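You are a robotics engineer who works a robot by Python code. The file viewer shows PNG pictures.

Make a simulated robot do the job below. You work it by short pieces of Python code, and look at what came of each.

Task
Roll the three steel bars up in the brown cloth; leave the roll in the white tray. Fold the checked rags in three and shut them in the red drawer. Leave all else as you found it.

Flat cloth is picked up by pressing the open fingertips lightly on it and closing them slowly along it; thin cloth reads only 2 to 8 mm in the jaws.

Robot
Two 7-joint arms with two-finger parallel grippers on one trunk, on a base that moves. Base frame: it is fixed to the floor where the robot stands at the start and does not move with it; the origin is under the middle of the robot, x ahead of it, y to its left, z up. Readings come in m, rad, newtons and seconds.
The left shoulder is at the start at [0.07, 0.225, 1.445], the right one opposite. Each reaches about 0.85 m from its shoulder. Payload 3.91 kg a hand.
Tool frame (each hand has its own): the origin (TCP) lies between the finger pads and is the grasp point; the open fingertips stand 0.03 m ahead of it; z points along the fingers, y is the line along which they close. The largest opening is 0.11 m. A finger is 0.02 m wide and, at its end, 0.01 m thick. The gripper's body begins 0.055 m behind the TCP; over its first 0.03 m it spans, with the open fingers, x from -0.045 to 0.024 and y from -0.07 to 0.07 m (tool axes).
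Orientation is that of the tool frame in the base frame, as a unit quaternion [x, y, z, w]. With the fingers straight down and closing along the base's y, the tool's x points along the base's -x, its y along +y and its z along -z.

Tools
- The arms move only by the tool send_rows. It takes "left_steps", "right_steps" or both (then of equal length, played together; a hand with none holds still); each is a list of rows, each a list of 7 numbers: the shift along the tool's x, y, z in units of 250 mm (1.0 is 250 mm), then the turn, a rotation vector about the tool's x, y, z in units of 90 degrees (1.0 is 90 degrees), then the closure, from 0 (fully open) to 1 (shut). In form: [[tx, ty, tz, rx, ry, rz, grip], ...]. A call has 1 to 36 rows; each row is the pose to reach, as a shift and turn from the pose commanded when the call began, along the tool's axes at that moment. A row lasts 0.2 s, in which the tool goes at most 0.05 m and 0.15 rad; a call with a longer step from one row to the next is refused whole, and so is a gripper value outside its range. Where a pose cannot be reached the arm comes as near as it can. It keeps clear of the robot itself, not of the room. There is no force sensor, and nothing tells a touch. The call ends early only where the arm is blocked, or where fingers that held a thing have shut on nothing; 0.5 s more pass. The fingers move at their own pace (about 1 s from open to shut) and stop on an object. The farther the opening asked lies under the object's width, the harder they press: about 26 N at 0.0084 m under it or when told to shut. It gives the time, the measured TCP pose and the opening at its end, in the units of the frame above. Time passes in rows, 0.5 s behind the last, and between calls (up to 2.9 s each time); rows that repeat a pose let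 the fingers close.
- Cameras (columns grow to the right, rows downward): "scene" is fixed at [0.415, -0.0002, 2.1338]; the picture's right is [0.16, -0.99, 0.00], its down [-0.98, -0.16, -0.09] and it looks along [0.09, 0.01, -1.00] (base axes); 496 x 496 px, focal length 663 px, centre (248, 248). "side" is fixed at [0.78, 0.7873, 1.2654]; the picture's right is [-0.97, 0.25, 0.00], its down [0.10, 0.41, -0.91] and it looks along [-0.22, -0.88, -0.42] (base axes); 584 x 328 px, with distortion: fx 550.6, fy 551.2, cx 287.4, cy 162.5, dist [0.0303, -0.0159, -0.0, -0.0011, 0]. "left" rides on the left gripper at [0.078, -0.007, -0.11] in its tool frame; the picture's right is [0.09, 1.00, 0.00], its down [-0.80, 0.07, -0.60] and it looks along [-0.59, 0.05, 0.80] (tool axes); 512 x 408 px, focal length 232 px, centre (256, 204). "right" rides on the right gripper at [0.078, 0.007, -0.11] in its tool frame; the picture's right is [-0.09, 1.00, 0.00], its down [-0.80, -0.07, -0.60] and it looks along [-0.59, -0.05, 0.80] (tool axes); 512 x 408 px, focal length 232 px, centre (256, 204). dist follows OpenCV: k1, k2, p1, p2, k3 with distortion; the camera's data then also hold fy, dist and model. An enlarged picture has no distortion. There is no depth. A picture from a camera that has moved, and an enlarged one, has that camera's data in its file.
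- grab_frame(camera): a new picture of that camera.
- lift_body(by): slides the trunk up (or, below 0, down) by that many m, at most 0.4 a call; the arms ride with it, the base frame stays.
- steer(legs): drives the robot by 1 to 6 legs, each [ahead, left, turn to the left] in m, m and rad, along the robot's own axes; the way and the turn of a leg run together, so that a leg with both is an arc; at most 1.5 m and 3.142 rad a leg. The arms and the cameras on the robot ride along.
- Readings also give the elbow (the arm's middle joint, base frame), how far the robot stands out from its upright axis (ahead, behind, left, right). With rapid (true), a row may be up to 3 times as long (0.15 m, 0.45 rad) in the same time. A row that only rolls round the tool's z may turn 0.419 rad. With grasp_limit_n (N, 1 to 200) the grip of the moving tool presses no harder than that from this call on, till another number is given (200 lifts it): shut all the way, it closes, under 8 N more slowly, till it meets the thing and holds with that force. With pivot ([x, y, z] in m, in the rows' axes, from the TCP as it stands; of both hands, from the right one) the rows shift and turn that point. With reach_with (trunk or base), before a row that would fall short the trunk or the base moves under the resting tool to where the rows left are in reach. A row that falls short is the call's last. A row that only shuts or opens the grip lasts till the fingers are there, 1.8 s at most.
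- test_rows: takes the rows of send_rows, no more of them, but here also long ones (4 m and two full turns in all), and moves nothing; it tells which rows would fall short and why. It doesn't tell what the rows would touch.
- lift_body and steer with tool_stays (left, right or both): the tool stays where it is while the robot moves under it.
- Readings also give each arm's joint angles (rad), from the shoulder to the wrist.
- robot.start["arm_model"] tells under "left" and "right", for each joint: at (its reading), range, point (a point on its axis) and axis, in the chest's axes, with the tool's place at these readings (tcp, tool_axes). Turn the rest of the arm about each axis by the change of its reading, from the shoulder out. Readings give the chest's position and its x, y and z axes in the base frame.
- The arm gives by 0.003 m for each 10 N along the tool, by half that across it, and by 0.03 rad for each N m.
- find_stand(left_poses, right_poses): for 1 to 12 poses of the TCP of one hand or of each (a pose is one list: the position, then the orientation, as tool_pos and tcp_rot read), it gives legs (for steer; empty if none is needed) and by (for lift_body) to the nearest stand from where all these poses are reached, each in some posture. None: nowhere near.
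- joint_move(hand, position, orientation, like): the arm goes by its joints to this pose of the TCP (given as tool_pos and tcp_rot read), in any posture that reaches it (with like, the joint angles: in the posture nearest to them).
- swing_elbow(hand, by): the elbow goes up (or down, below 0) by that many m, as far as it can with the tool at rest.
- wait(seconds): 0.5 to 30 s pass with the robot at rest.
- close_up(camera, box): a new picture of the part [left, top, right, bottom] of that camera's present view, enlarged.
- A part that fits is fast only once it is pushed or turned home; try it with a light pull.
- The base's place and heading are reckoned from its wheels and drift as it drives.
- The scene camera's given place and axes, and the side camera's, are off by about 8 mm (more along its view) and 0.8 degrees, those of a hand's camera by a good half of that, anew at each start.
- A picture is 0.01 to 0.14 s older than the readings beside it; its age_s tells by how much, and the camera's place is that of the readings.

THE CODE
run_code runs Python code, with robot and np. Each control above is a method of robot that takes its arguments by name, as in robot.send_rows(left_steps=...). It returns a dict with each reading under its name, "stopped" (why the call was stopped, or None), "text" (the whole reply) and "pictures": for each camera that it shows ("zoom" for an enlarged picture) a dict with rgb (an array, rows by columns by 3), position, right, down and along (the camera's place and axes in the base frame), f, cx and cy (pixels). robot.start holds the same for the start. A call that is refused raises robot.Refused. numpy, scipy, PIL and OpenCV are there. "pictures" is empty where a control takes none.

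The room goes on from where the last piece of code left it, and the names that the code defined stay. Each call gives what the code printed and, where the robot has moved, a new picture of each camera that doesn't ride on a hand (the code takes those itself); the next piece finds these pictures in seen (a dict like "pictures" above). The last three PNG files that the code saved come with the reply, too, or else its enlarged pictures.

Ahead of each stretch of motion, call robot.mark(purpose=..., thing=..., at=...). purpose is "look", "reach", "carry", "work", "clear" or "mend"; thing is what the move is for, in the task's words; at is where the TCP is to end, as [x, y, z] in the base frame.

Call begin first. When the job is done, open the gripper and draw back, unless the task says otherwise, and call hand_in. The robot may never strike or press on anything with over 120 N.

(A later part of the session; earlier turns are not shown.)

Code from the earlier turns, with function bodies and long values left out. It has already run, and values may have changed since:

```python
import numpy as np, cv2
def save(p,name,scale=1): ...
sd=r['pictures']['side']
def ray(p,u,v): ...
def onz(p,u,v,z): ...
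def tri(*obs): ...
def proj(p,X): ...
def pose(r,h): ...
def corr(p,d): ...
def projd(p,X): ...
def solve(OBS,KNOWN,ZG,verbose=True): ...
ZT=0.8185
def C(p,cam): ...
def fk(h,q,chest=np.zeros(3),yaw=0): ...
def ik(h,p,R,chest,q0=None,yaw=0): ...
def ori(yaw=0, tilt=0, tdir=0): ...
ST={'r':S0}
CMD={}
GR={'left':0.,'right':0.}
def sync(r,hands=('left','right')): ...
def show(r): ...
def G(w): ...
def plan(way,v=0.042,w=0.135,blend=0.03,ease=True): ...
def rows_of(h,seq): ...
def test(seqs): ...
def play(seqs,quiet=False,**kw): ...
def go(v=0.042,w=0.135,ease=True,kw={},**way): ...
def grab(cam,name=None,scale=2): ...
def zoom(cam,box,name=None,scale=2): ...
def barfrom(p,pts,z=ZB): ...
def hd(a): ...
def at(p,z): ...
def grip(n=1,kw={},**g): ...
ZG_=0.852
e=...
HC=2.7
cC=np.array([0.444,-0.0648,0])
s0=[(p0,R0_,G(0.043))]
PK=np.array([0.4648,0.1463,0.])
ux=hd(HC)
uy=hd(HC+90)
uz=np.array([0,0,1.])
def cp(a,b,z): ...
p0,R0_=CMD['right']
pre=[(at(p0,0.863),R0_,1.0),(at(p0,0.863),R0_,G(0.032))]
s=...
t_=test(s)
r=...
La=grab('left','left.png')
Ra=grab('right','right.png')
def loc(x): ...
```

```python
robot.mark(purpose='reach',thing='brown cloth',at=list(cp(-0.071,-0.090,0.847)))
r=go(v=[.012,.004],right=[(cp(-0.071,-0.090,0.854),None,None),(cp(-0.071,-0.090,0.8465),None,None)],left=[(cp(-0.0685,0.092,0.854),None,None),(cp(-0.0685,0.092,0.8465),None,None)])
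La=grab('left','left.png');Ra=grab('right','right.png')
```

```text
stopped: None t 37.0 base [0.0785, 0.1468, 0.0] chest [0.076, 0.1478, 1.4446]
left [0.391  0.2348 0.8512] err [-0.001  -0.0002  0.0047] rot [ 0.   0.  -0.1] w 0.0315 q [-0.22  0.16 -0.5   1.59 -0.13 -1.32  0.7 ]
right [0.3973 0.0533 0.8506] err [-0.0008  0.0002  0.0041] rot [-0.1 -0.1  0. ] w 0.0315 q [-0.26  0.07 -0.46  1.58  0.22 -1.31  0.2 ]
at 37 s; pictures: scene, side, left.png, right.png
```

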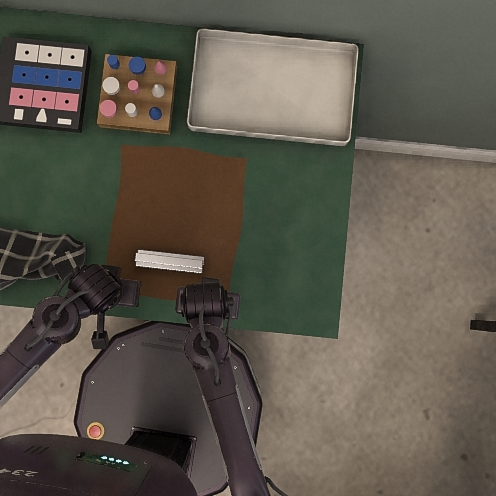

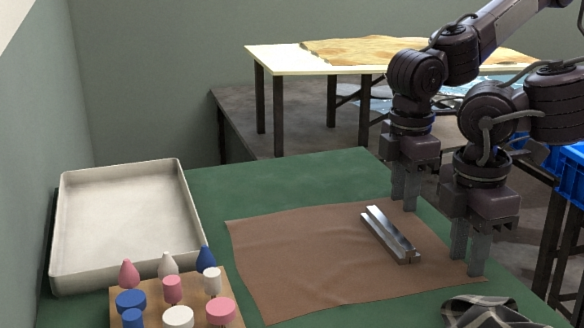

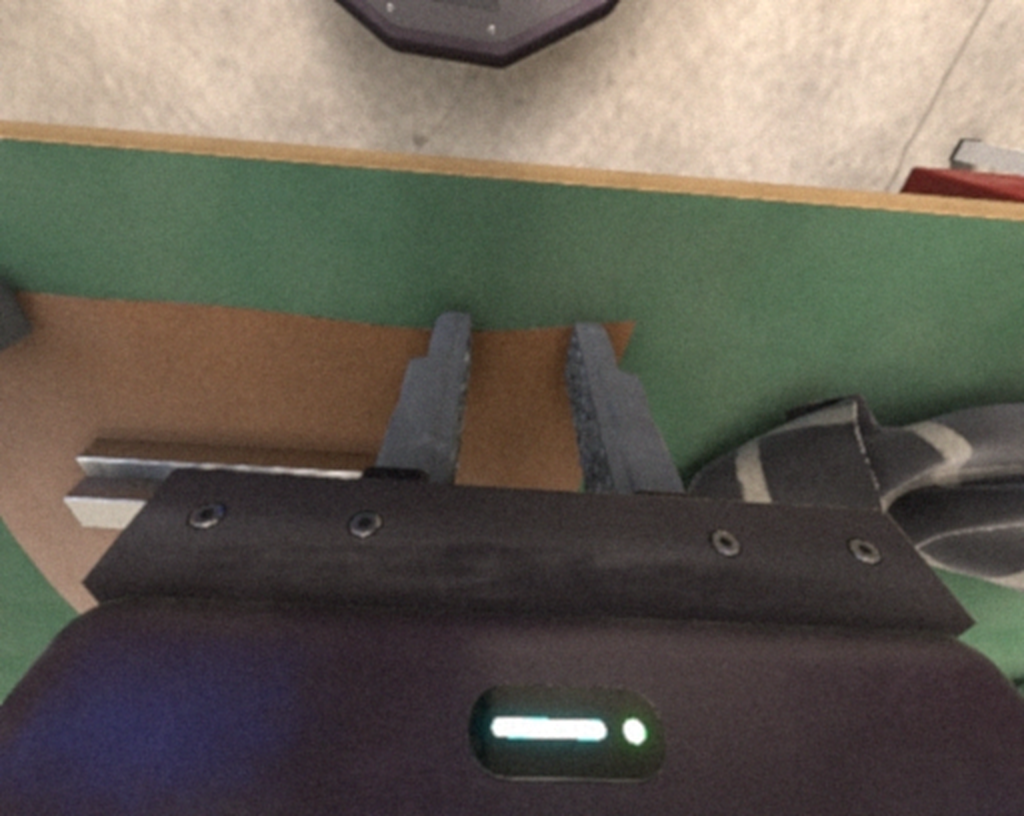

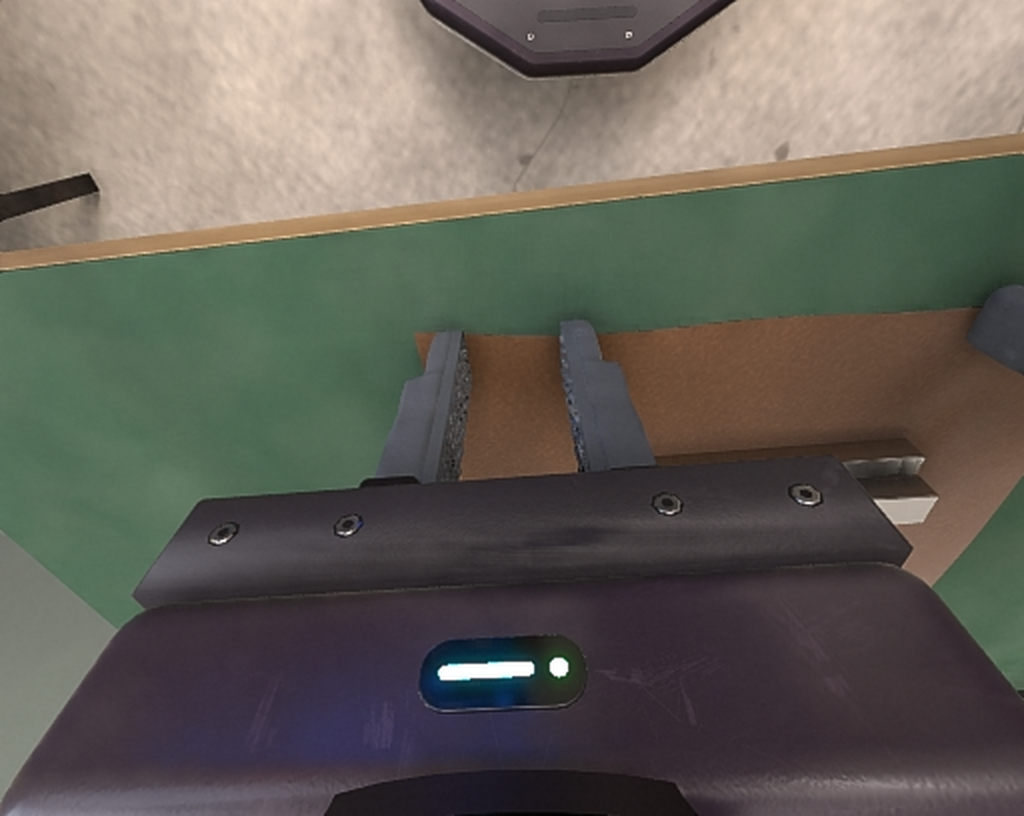

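```python
def pinch(shift,n=7,z=None,hold=2,kw={}):
    seqs={}
    for h,dv in shift.items():
        p0,R0_=CMD[h]; g0=GR[h]; sq=[]
        for i in range(1,n+1+hold):
            f=min(i/n,1); fm=min(max(i-0.5,0)/n,1); p=p0+np.array(dv)*fm
            if z is not None: p=at(p,p0[2]+(z-p0[2])*min(i/2,1))
            sq.append((p,R0_,g0+(1-g0)*f))
        seqs[h]=sq
    return play(seqs,**kw)
robot.mark(purpose='work',thing='brown cloth',at=list(cp(-0.071,-0.076,0.848)))
r=pinch({'right':uy*0.013,'left':-uy*0.013},z=0.8485)
La=grab('left','left.png');Ra=grab('right','right.png')
zz=zoom('side',[330,170,530,300],'a.png')
```

```text
stopped: None t 39.0 base [0.0785, 0.1468, 0.0] chest [0.0774, 0.1484, 1.4445]
left [0.3919 0.2243 0.8512] err [-0.0008  0.0023  0.0027] rot [0.2 0.  0. ] w 0.0017 q [-0.2   0.16 -0.54  1.58 -0.11 -1.32  0.71]
right [0.3964 0.0659 0.8507] err [-0.0011 -0.0001  0.0022] rot [-0.1 -0.   0. ] w 0.0017 q [-0.25  0.07 -0.5   1.57  0.25 -1.31  0.21]
at 39 s; pictures: scene, side, left.png, right.png, a.png
```

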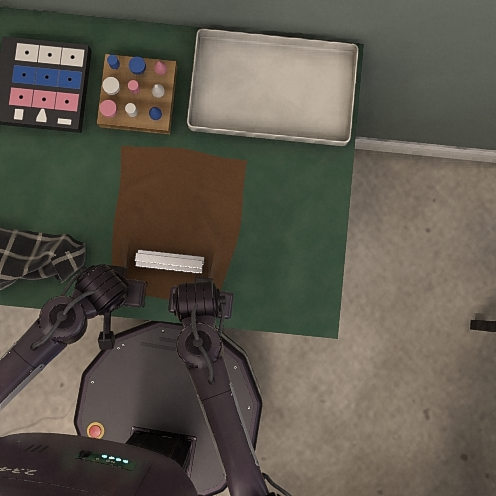

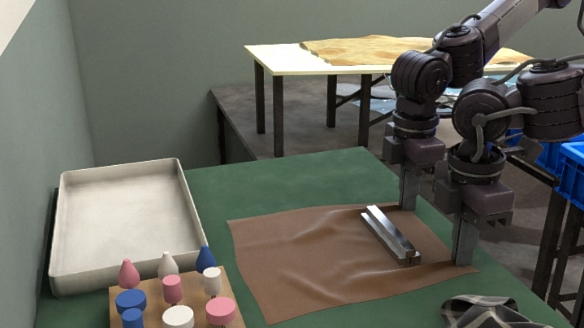

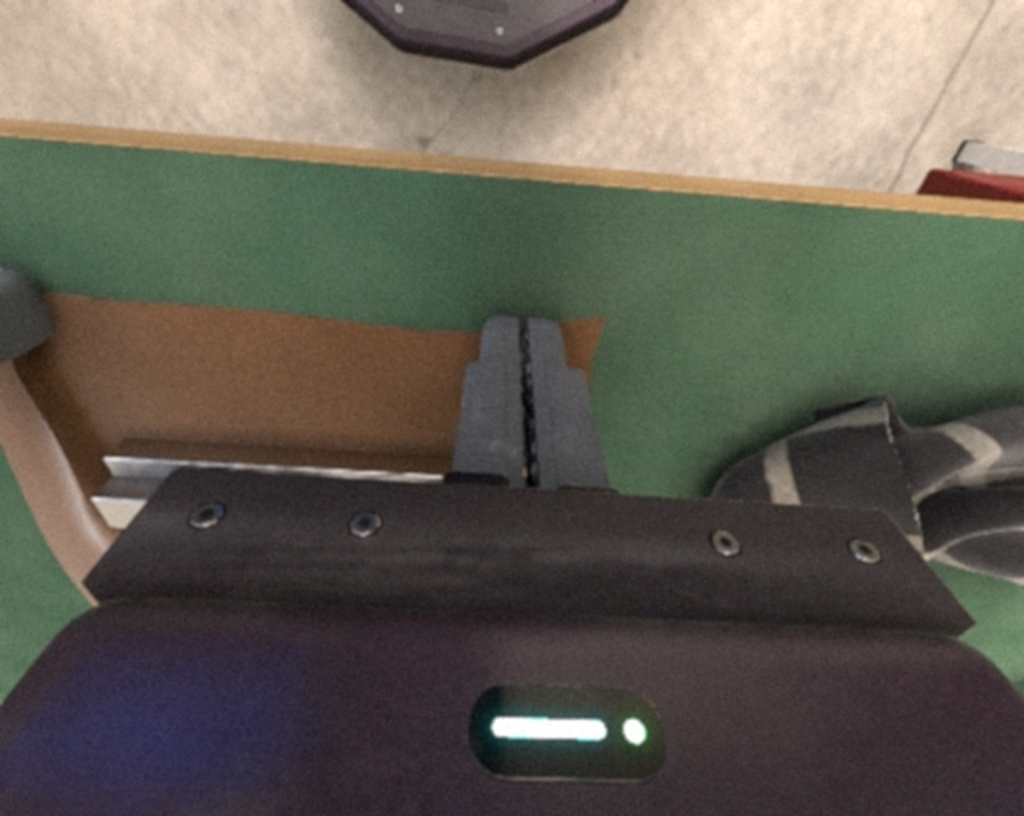

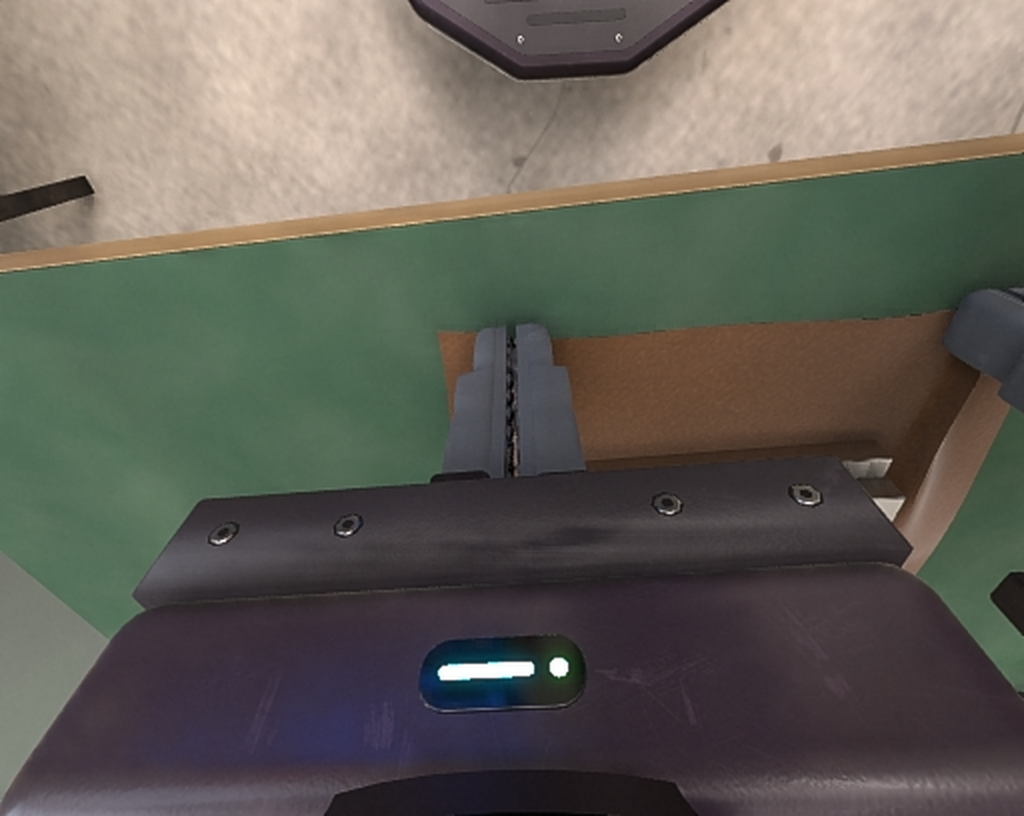

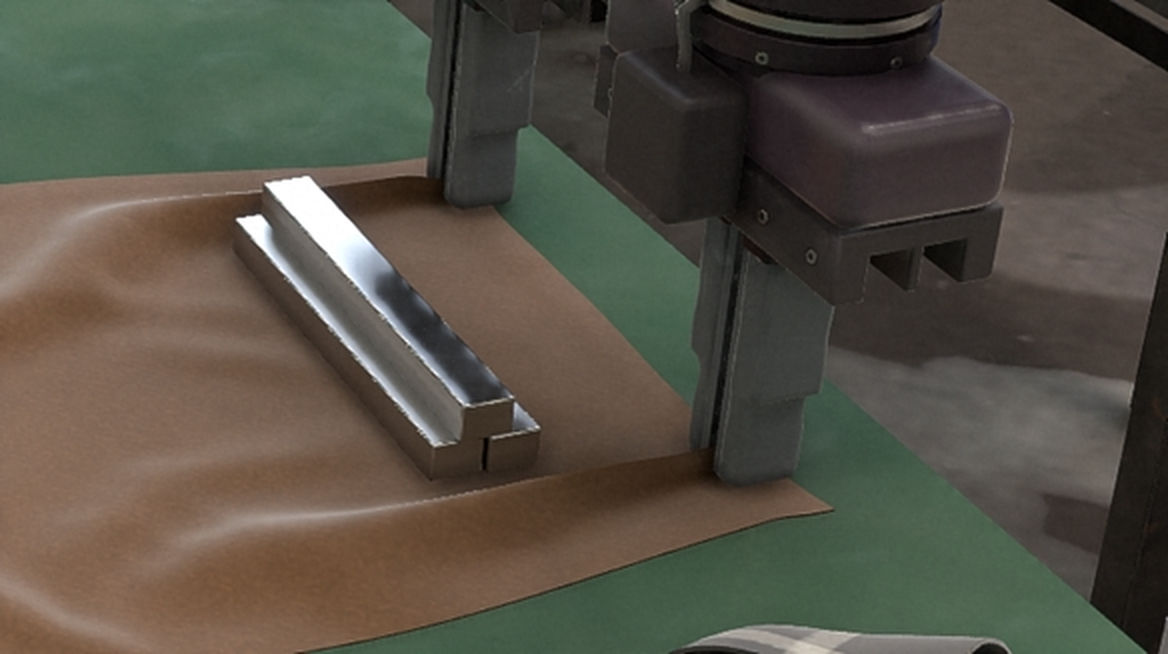

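```python
def tcp_from(E,R,t): return np.array(E)-R.apply(t)
arc=[(-0.057,0.018,5),(-0.040,0.036,14),(-0.018,0.044,23),(0.000,0.040,32),(0.014,0.030,40)]
way={'left':[],'right':[]}
for h,b in (('left',0.078),('right',-0.076)):
    for a,dz,ti in arc:
        R=ori(HC,ti,HC); way[h].append((tcp_from(cp(a,b,0.821+dz),R,[-0.01,0,0.03]),R,None))
robot.mark(purpose='work',thing='brown cloth',at=list(way['right'][-1][0]))
s=plan(way,v=0.016,w=0.1); t_=test(s)
if 'every row' in t_['text']: r=play(s)
La=grab('left','left.png');Ra=grab('right','right.png')
zz=zoom('side',[300,170,500,300],'a.png')
```

```text
10 rows: left hand would fall short: row 9, 10 (row 9: joint 3 at its end (1 is at the shoulder); short by 0.006 m and 0.035 rad; another posture of the arm reaches the last pose; with reach_with the robot looks for a place from which the rows are in reach)
right hand would fall short: row 8, 9, 10 (row 8: joint 5 at its end (1 is at the shoulder); short by 0.007 m and 0.052 rad; another posture of the arm reaches the last pose; with reach_with the robot looks for a place from which the rows are in reach)
at 39 s; pictures: scene, side, left.png, right.png, a.png
```

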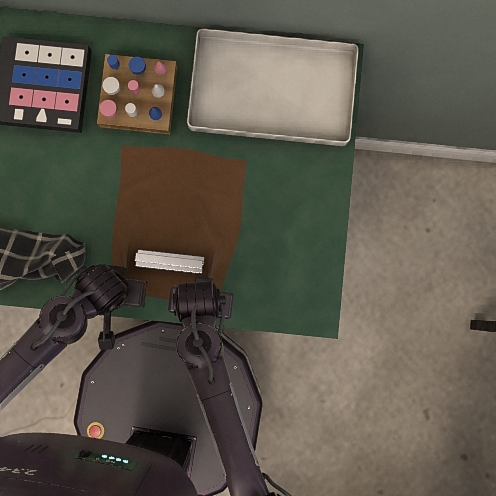

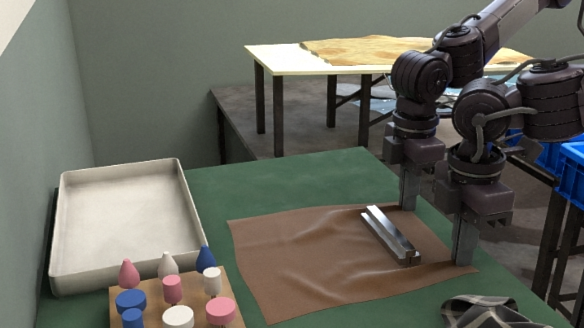

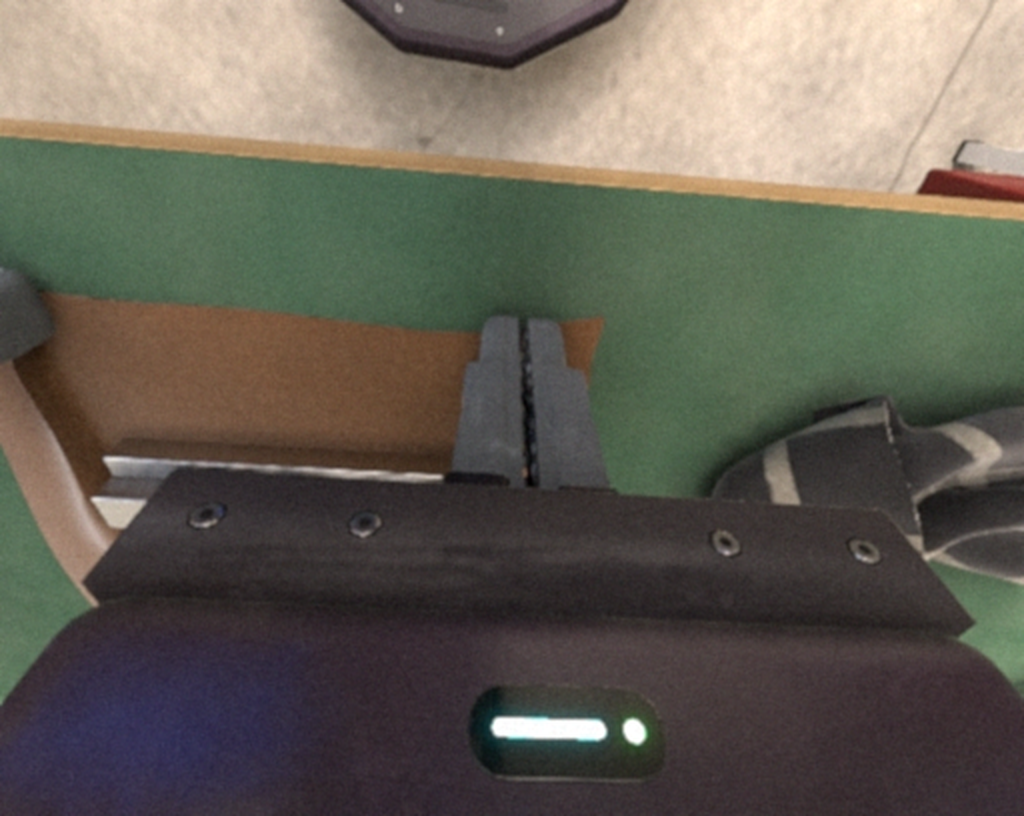

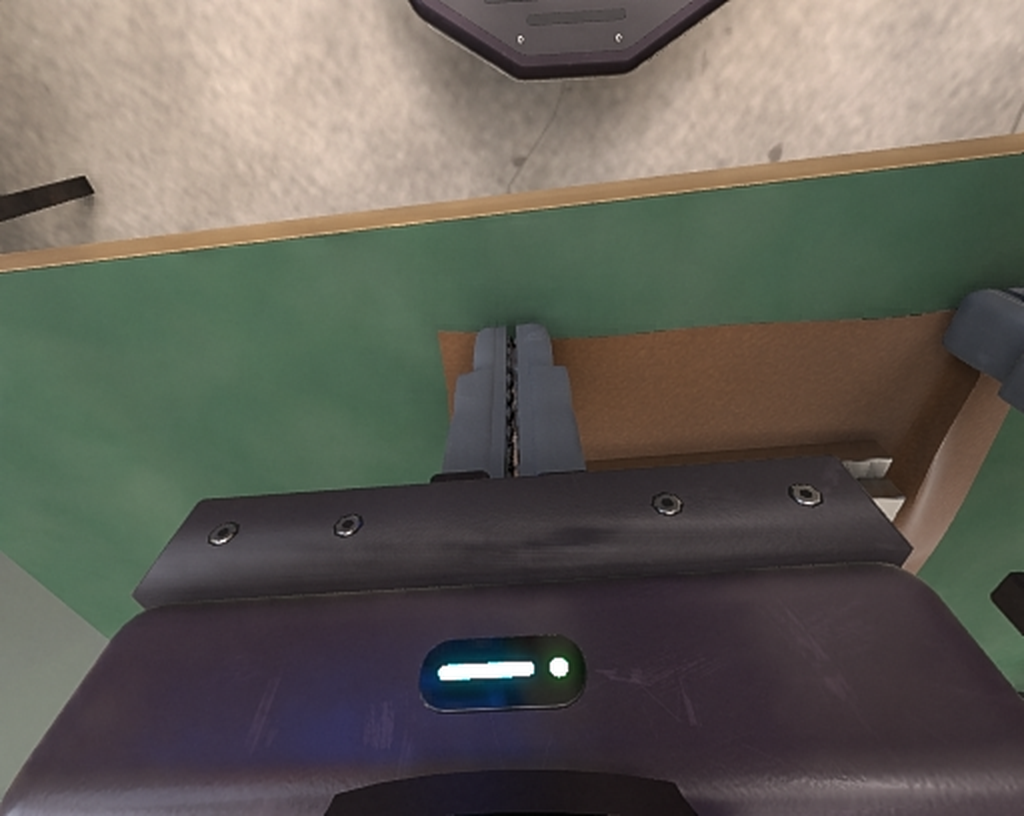

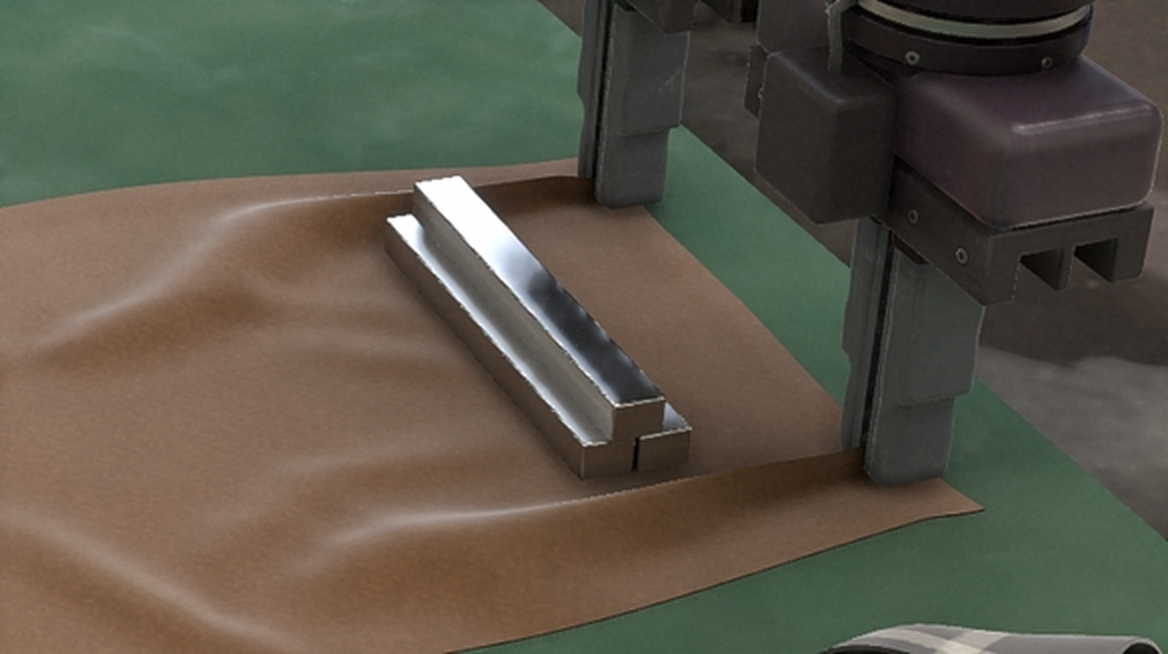

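```python
for tm in (34,30,27,24,20):
    arc=[(-0.057,0.018,.2),(-0.040,0.036,.5),(-0.018,0.044,.75),(0.000,0.040,.9),(0.013,0.031,1)]
    way={'left':[],'right':[]}
    for h,b in (('left',0.078),('right',-0.076)):
        for a,dz,ti in arc:
            R=ori(HC,ti*tm,HC); way[h].append((tcp_from(cp(a,b,0.821+dz),R,[-0.01,0,0.03]),R,None))
    s=plan(way,v=0.016,w=0.1); print(tm); t_=test(s)
    if 'every row' in t_['text']: break
if 'every row' in t_['text']:
    robot.mark(purpose='work',thing='brown cloth',at=list(way['right'][-1][0]))
    r=play(s)
La=grab('left','left.png');Ra=grab('right','right.png')
zz=zoom('side',[300,170,500,300],'a.png')
```

```text
34
10 rows: right hand would fall short: row 9, 10 (row 9: joint 5 at its end (1 is at the shoulder); short by 0.011 m and 0.035 rad; another posture of the arm reaches the last pose; with reach_with the robot looks for a place from which the rows are in reach)
30
10 rows: right hand would fall short: row 10 (row 10: the arm would meet the other arm; short by 0.004 m and 0.017 rad; another posture of the arm reaches the last pose; with reach_with the robot looks for a place from which the rows are in reach)
27
10 rows: every row is in reach
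stopped: None t 47.2 base [0.0785, 0.1468, 0.0] chest [0.0821, 0.1477, 1.4455]
left [0.4774 0.2255 0.8847] err [-0.0014  0.0005  0.0014] rot [ 0.  -0.2  0.2] w 0.0017 q [ 1.06  0.06 -1.92  0.73 -1.28  0.24  2.33]
right [0.4869 0.0714 0.8832] err [ 0.0008  0.0002 -0.0001] rot [ 0.1 -0.2 -0.1] w 0.0017 q [ 0.94 -0.05 -1.52  0.4  -1.45 -0.14  1.98]
at 47 s; pictures: scene, side, left.png, right.png, a.png
```

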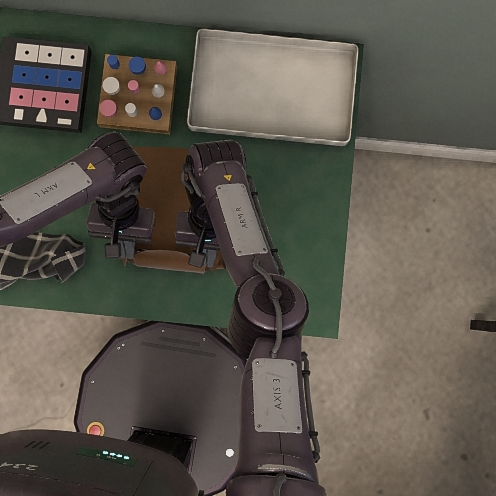

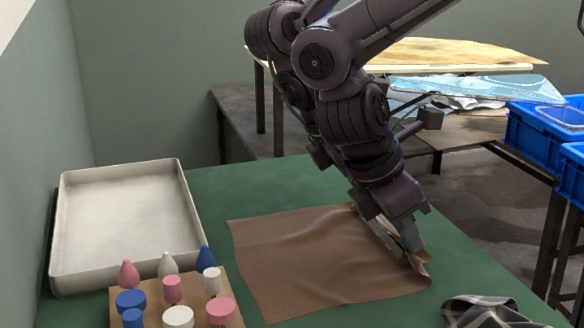

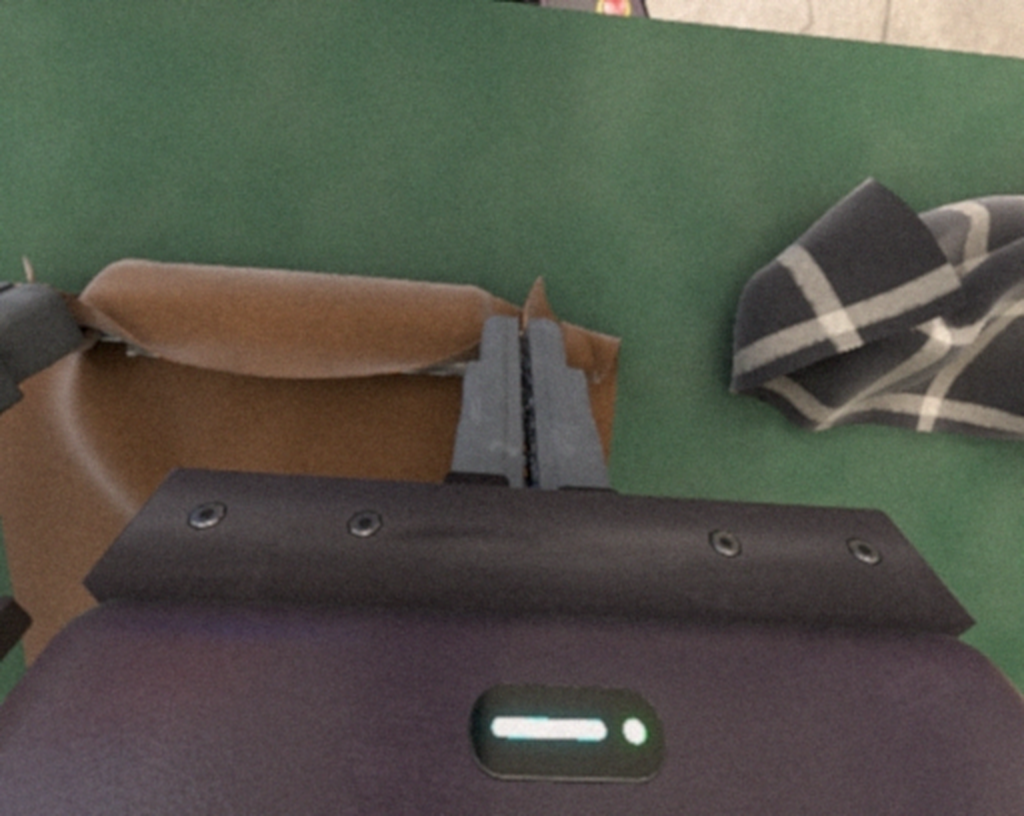

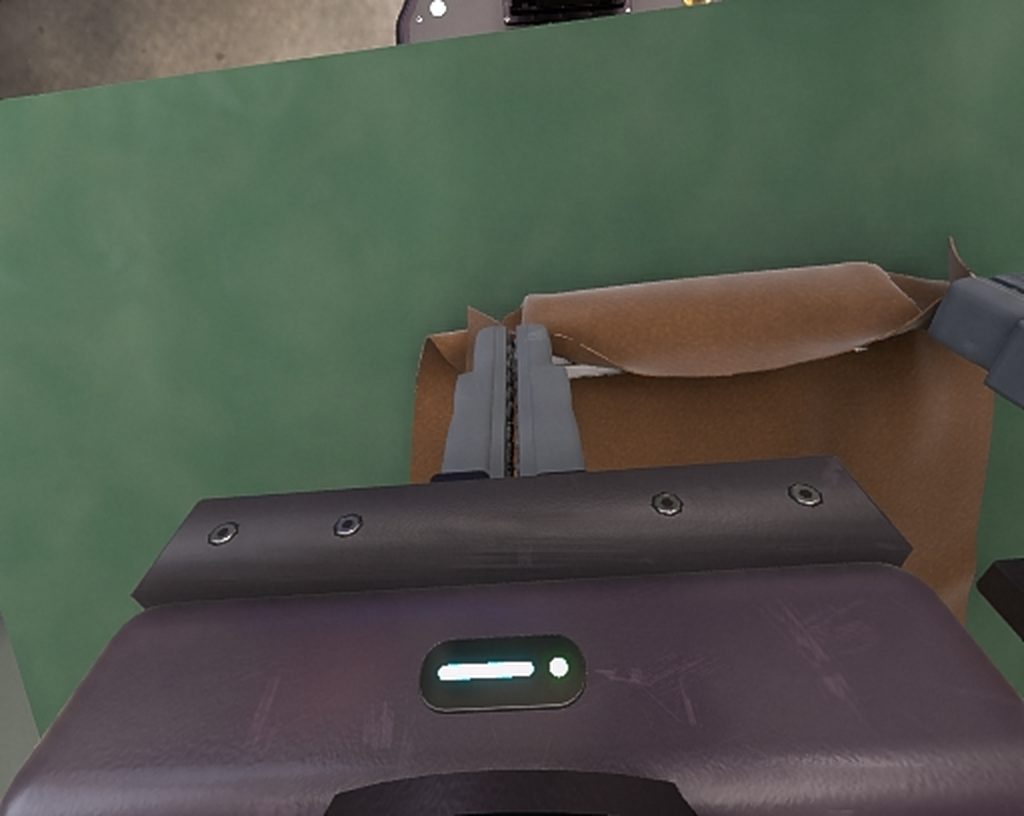

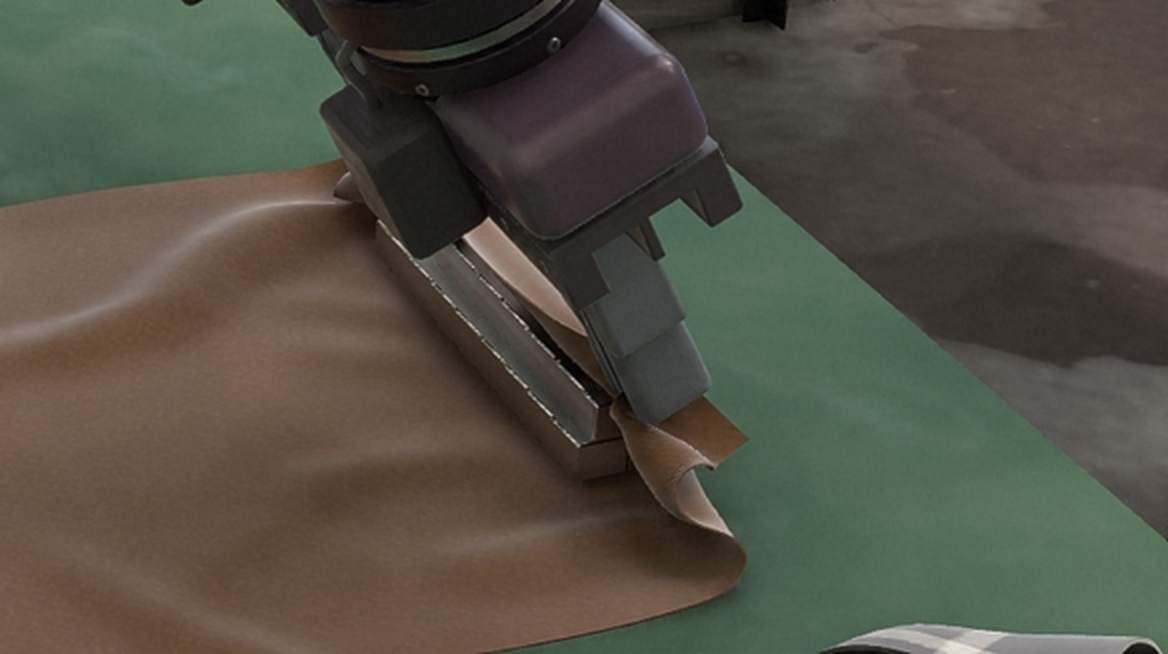

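```python
za=zoom('left',[20,110,330,220],'left.png'); zb=zoom('right',[195,100,505,220],'right.png'); zc=zoom('scene',[110,215,240,295],'a.png')
for u,v in [(300,270),(300,377)]:
    print([loc(onz(La,u/2,v/2,z)) for z in (0.835,0.845,0.855)])
for u,v in [(700,280),(700,377)]:
    print([loc(onz(Ra,u/2,v/2,z)) for z in (0.835,0.845,0.855)])
print(loc(La['position']),loc(Ra['position']))
```

```text
[array([-0.017 , -0.0008,  0.835 ]), array([-0.0161,  0.0032,  0.845 ]), array([-0.0153,  0.0072,  0.855 ])]
[array([ 0.0216, -0.0007,  0.835 ]), array([0.0202, 0.0034, 0.845 ]), array([0.0188, 0.0074, 0.855 ])]
[array([-0.0153, -0.0046,  0.835 ]), array([-0.0146, -0.0081,  0.845 ]), array([-0.014 , -0.0117,  0.855 ])]
[array([ 0.0213, -0.0053,  0.835 ]), array([ 0.02  , -0.0088,  0.845 ]), array([ 0.0186, -0.0123,  0.855 ])]
[-0.0027  0.0698  1.0101] [-0.0032 -0.0695  1.0178]
at 47 s; pictures: left.png, right.png, a.png
```

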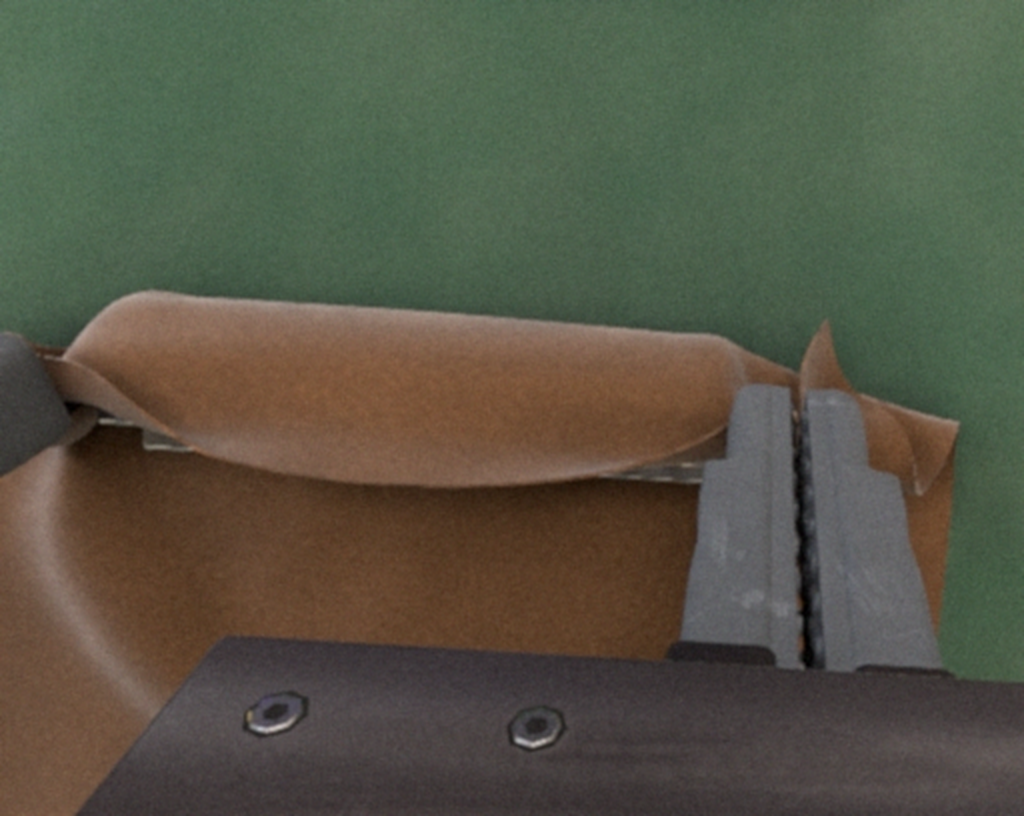

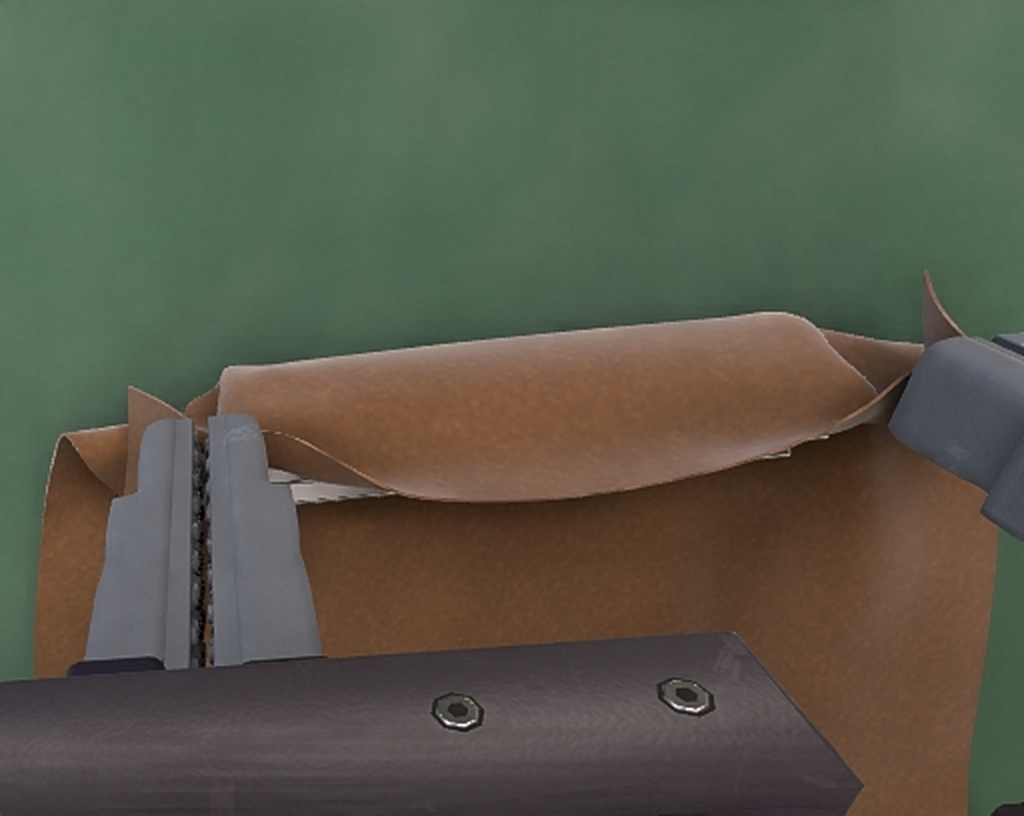

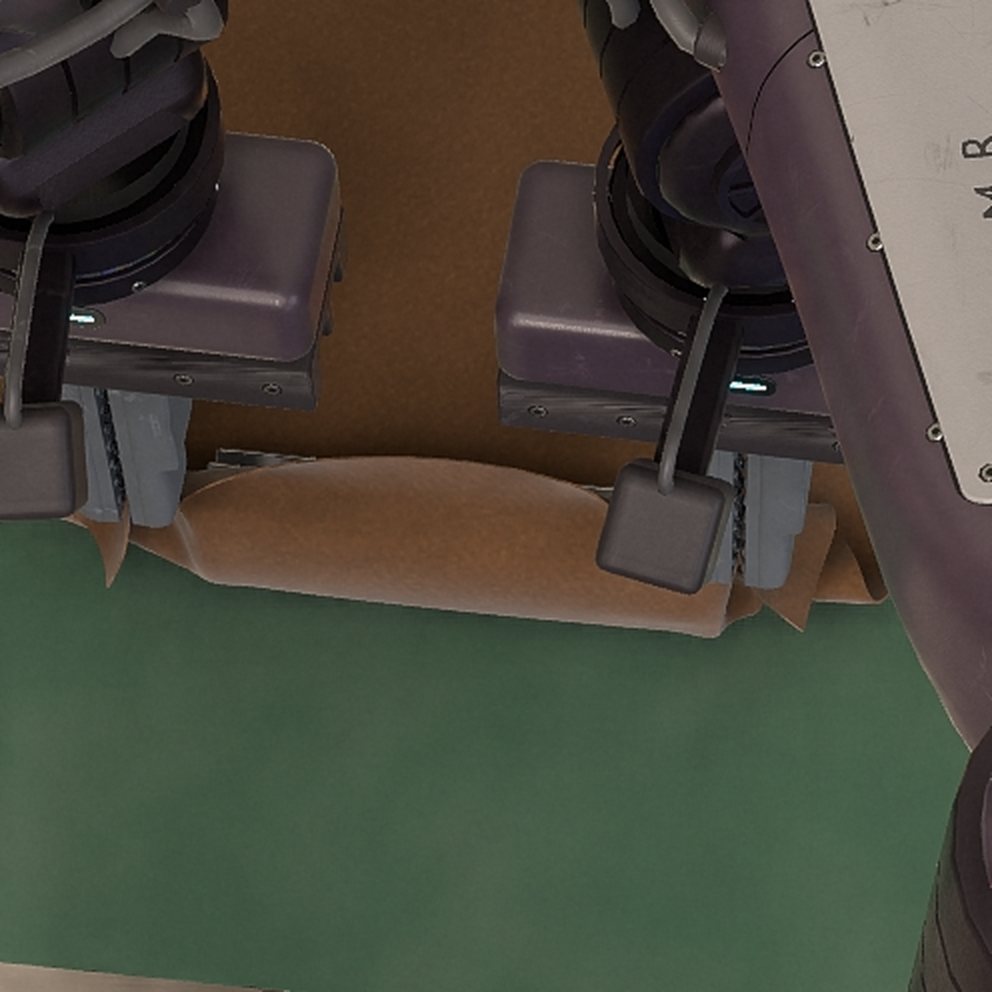

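```python
way={'left':[],'right':[]}
for h,b in (('left',0.080),('right',-0.079)):
    for a,dz,ti in [(0.024,0.028,24),(0.032,0.021,21)]:
        R=ori(HC,ti,HC); way[h].append((tcp_from(cp(a,b,0.821+dz),R,[-0.01,0,0.03]),R,None))
s=plan(way,v=0.008,w=0.1); t_=test(s)
if 'every row' in t_['text']:
    robot.mark(purpose='work',thing='brown cloth',at=list(way['right'][-1][0]))
    r=play(s)
za=zoom('left',[20,110,330,220],'left.png'); zb=zoom('right',[195,100,505,220],'right.png');zz=zoom('side',[300,170,500,300],'a.png')
```

```text
5 rows: every row is in reach
stopped: None t 48.6 base [0.0785, 0.1468, 0.0] chest [0.0819, 0.1478, 1.4455]
left [0.4932 0.2282 0.8744] err [-0.0012  0.0004  0.0008] rot [-0.1 -0.  -0. ] w 0.0017 q [ 1.06  0.09 -1.91  0.78 -1.2   0.15  2.36]
right [0.502  0.0688 0.8741] err [ 0.0001 -0.0002  0.0005] rot [ 0.1 -0.  -0.2] w 0.0017 q [ 0.93  0.03 -1.51  0.55 -1.37 -0.2   2.02]
at 49 s; pictures: scene, side, left.png, right.png, a.png
```

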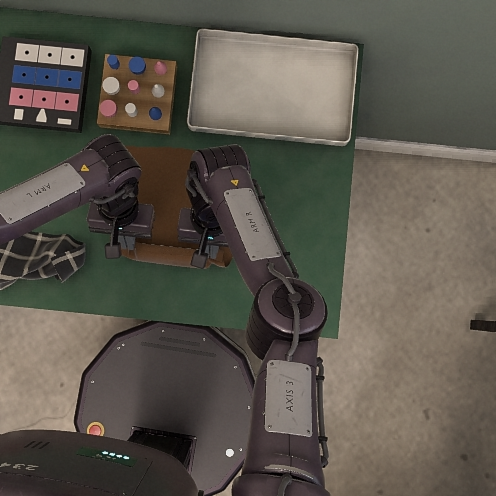

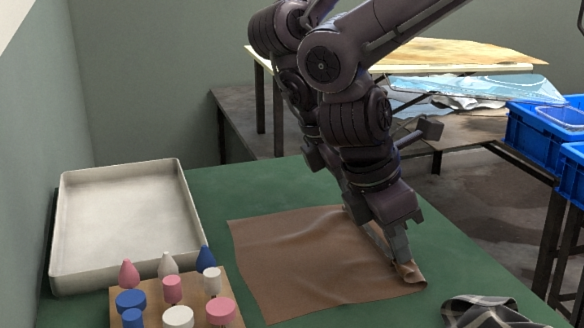

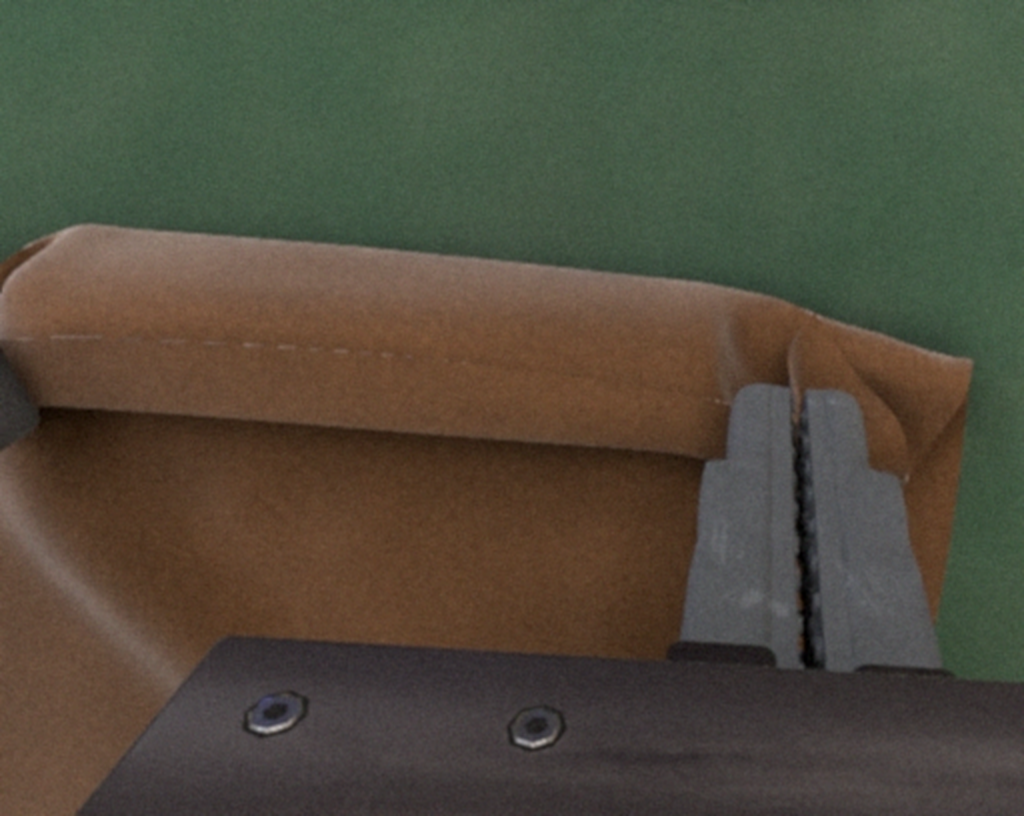

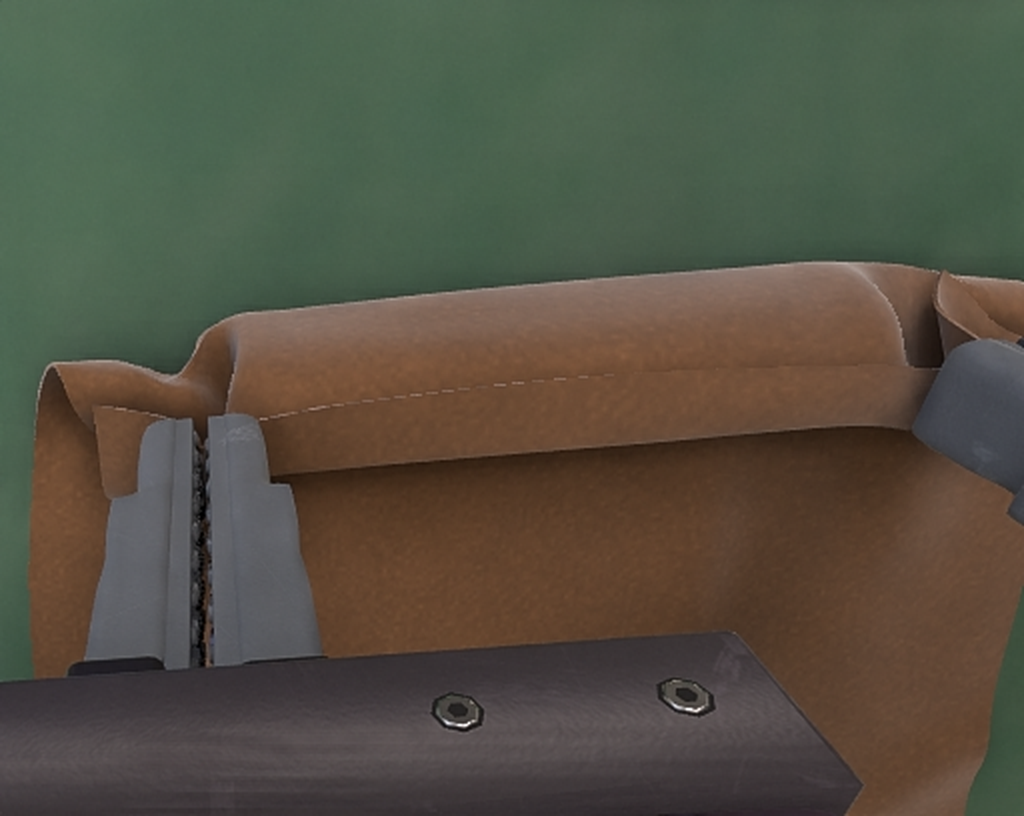

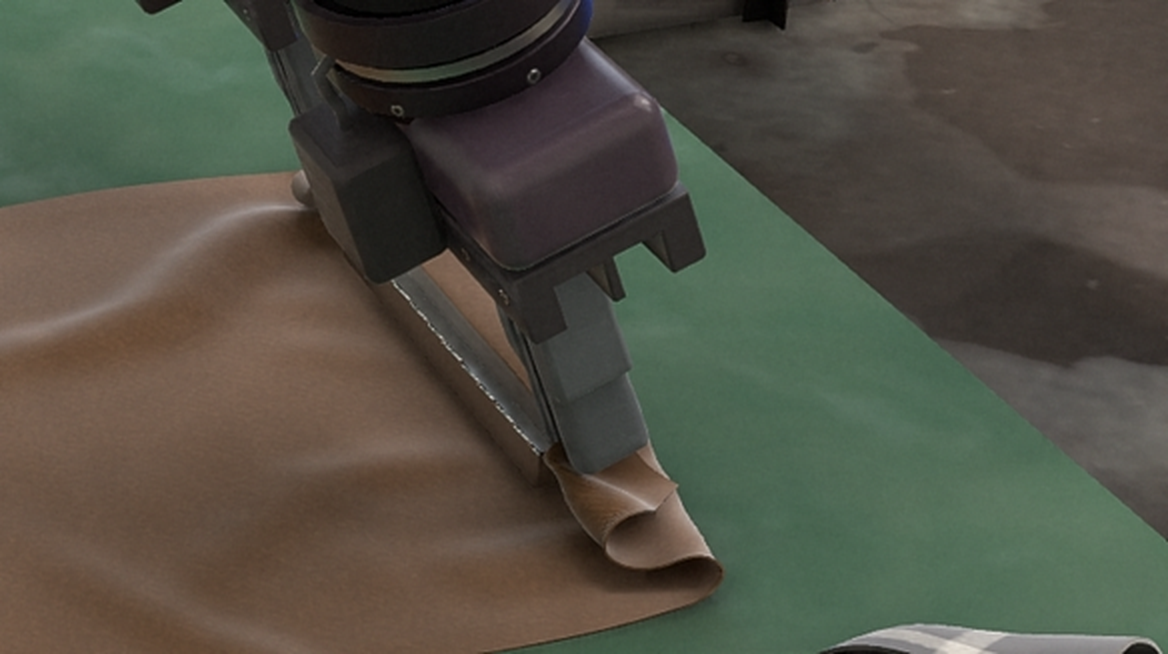

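```python
robot.mark(purpose='clear',thing='brown cloth',at=list(cp(0.075,-0.090,0.945)))
way={}
for h,sg in (('left',1),('right',-1)):
    p0,R0_=CMD[h]
    way[h]=[(p0+uy*sg*0.007,None,G(0.018)),(p0+uy*sg*0.011+uz*0.001,None,G(0.032)),(p0+uy*sg*0.011+uz*0.015+ux*0.012,ori(HC,18,HC),None),(cp(0.075,sg*0.092,0.945),ori(HC),None)]
s=plan(way,v=[.003,.003,.01,.03],w=0.12); t_=test(s)
if 'every row' in t_['text']: r=play(s)
La=grab('left','left.png');Ra=grab('right','right.png');zz=zoom('side',[300,170,500,300],'a.png')
```

```text
10 rows: every row is in reach
stopped: None t 51.6 base [0.0785, 0.1468, 0.0] chest [0.0821, 0.1477, 1.4442]
left [0.5333 0.242  0.9457] err [-0.0021  0.0003  0.0007] rot [-0.2  0.1 -0.1] w 0.0309 q [ 1.22  0.39 -1.85  1.38 -1.09 -0.24  2.59]
right [0.5433 0.0576 0.9463] err [-0.0008 -0.0003  0.0013] rot [-0.   0.  -0.1] w 0.0315 q [ 0.96  0.39 -1.43  1.28 -1.28 -0.5   2.3 ]
at 52 s; pictures: scene, side, left.png, right.png, a.png
```

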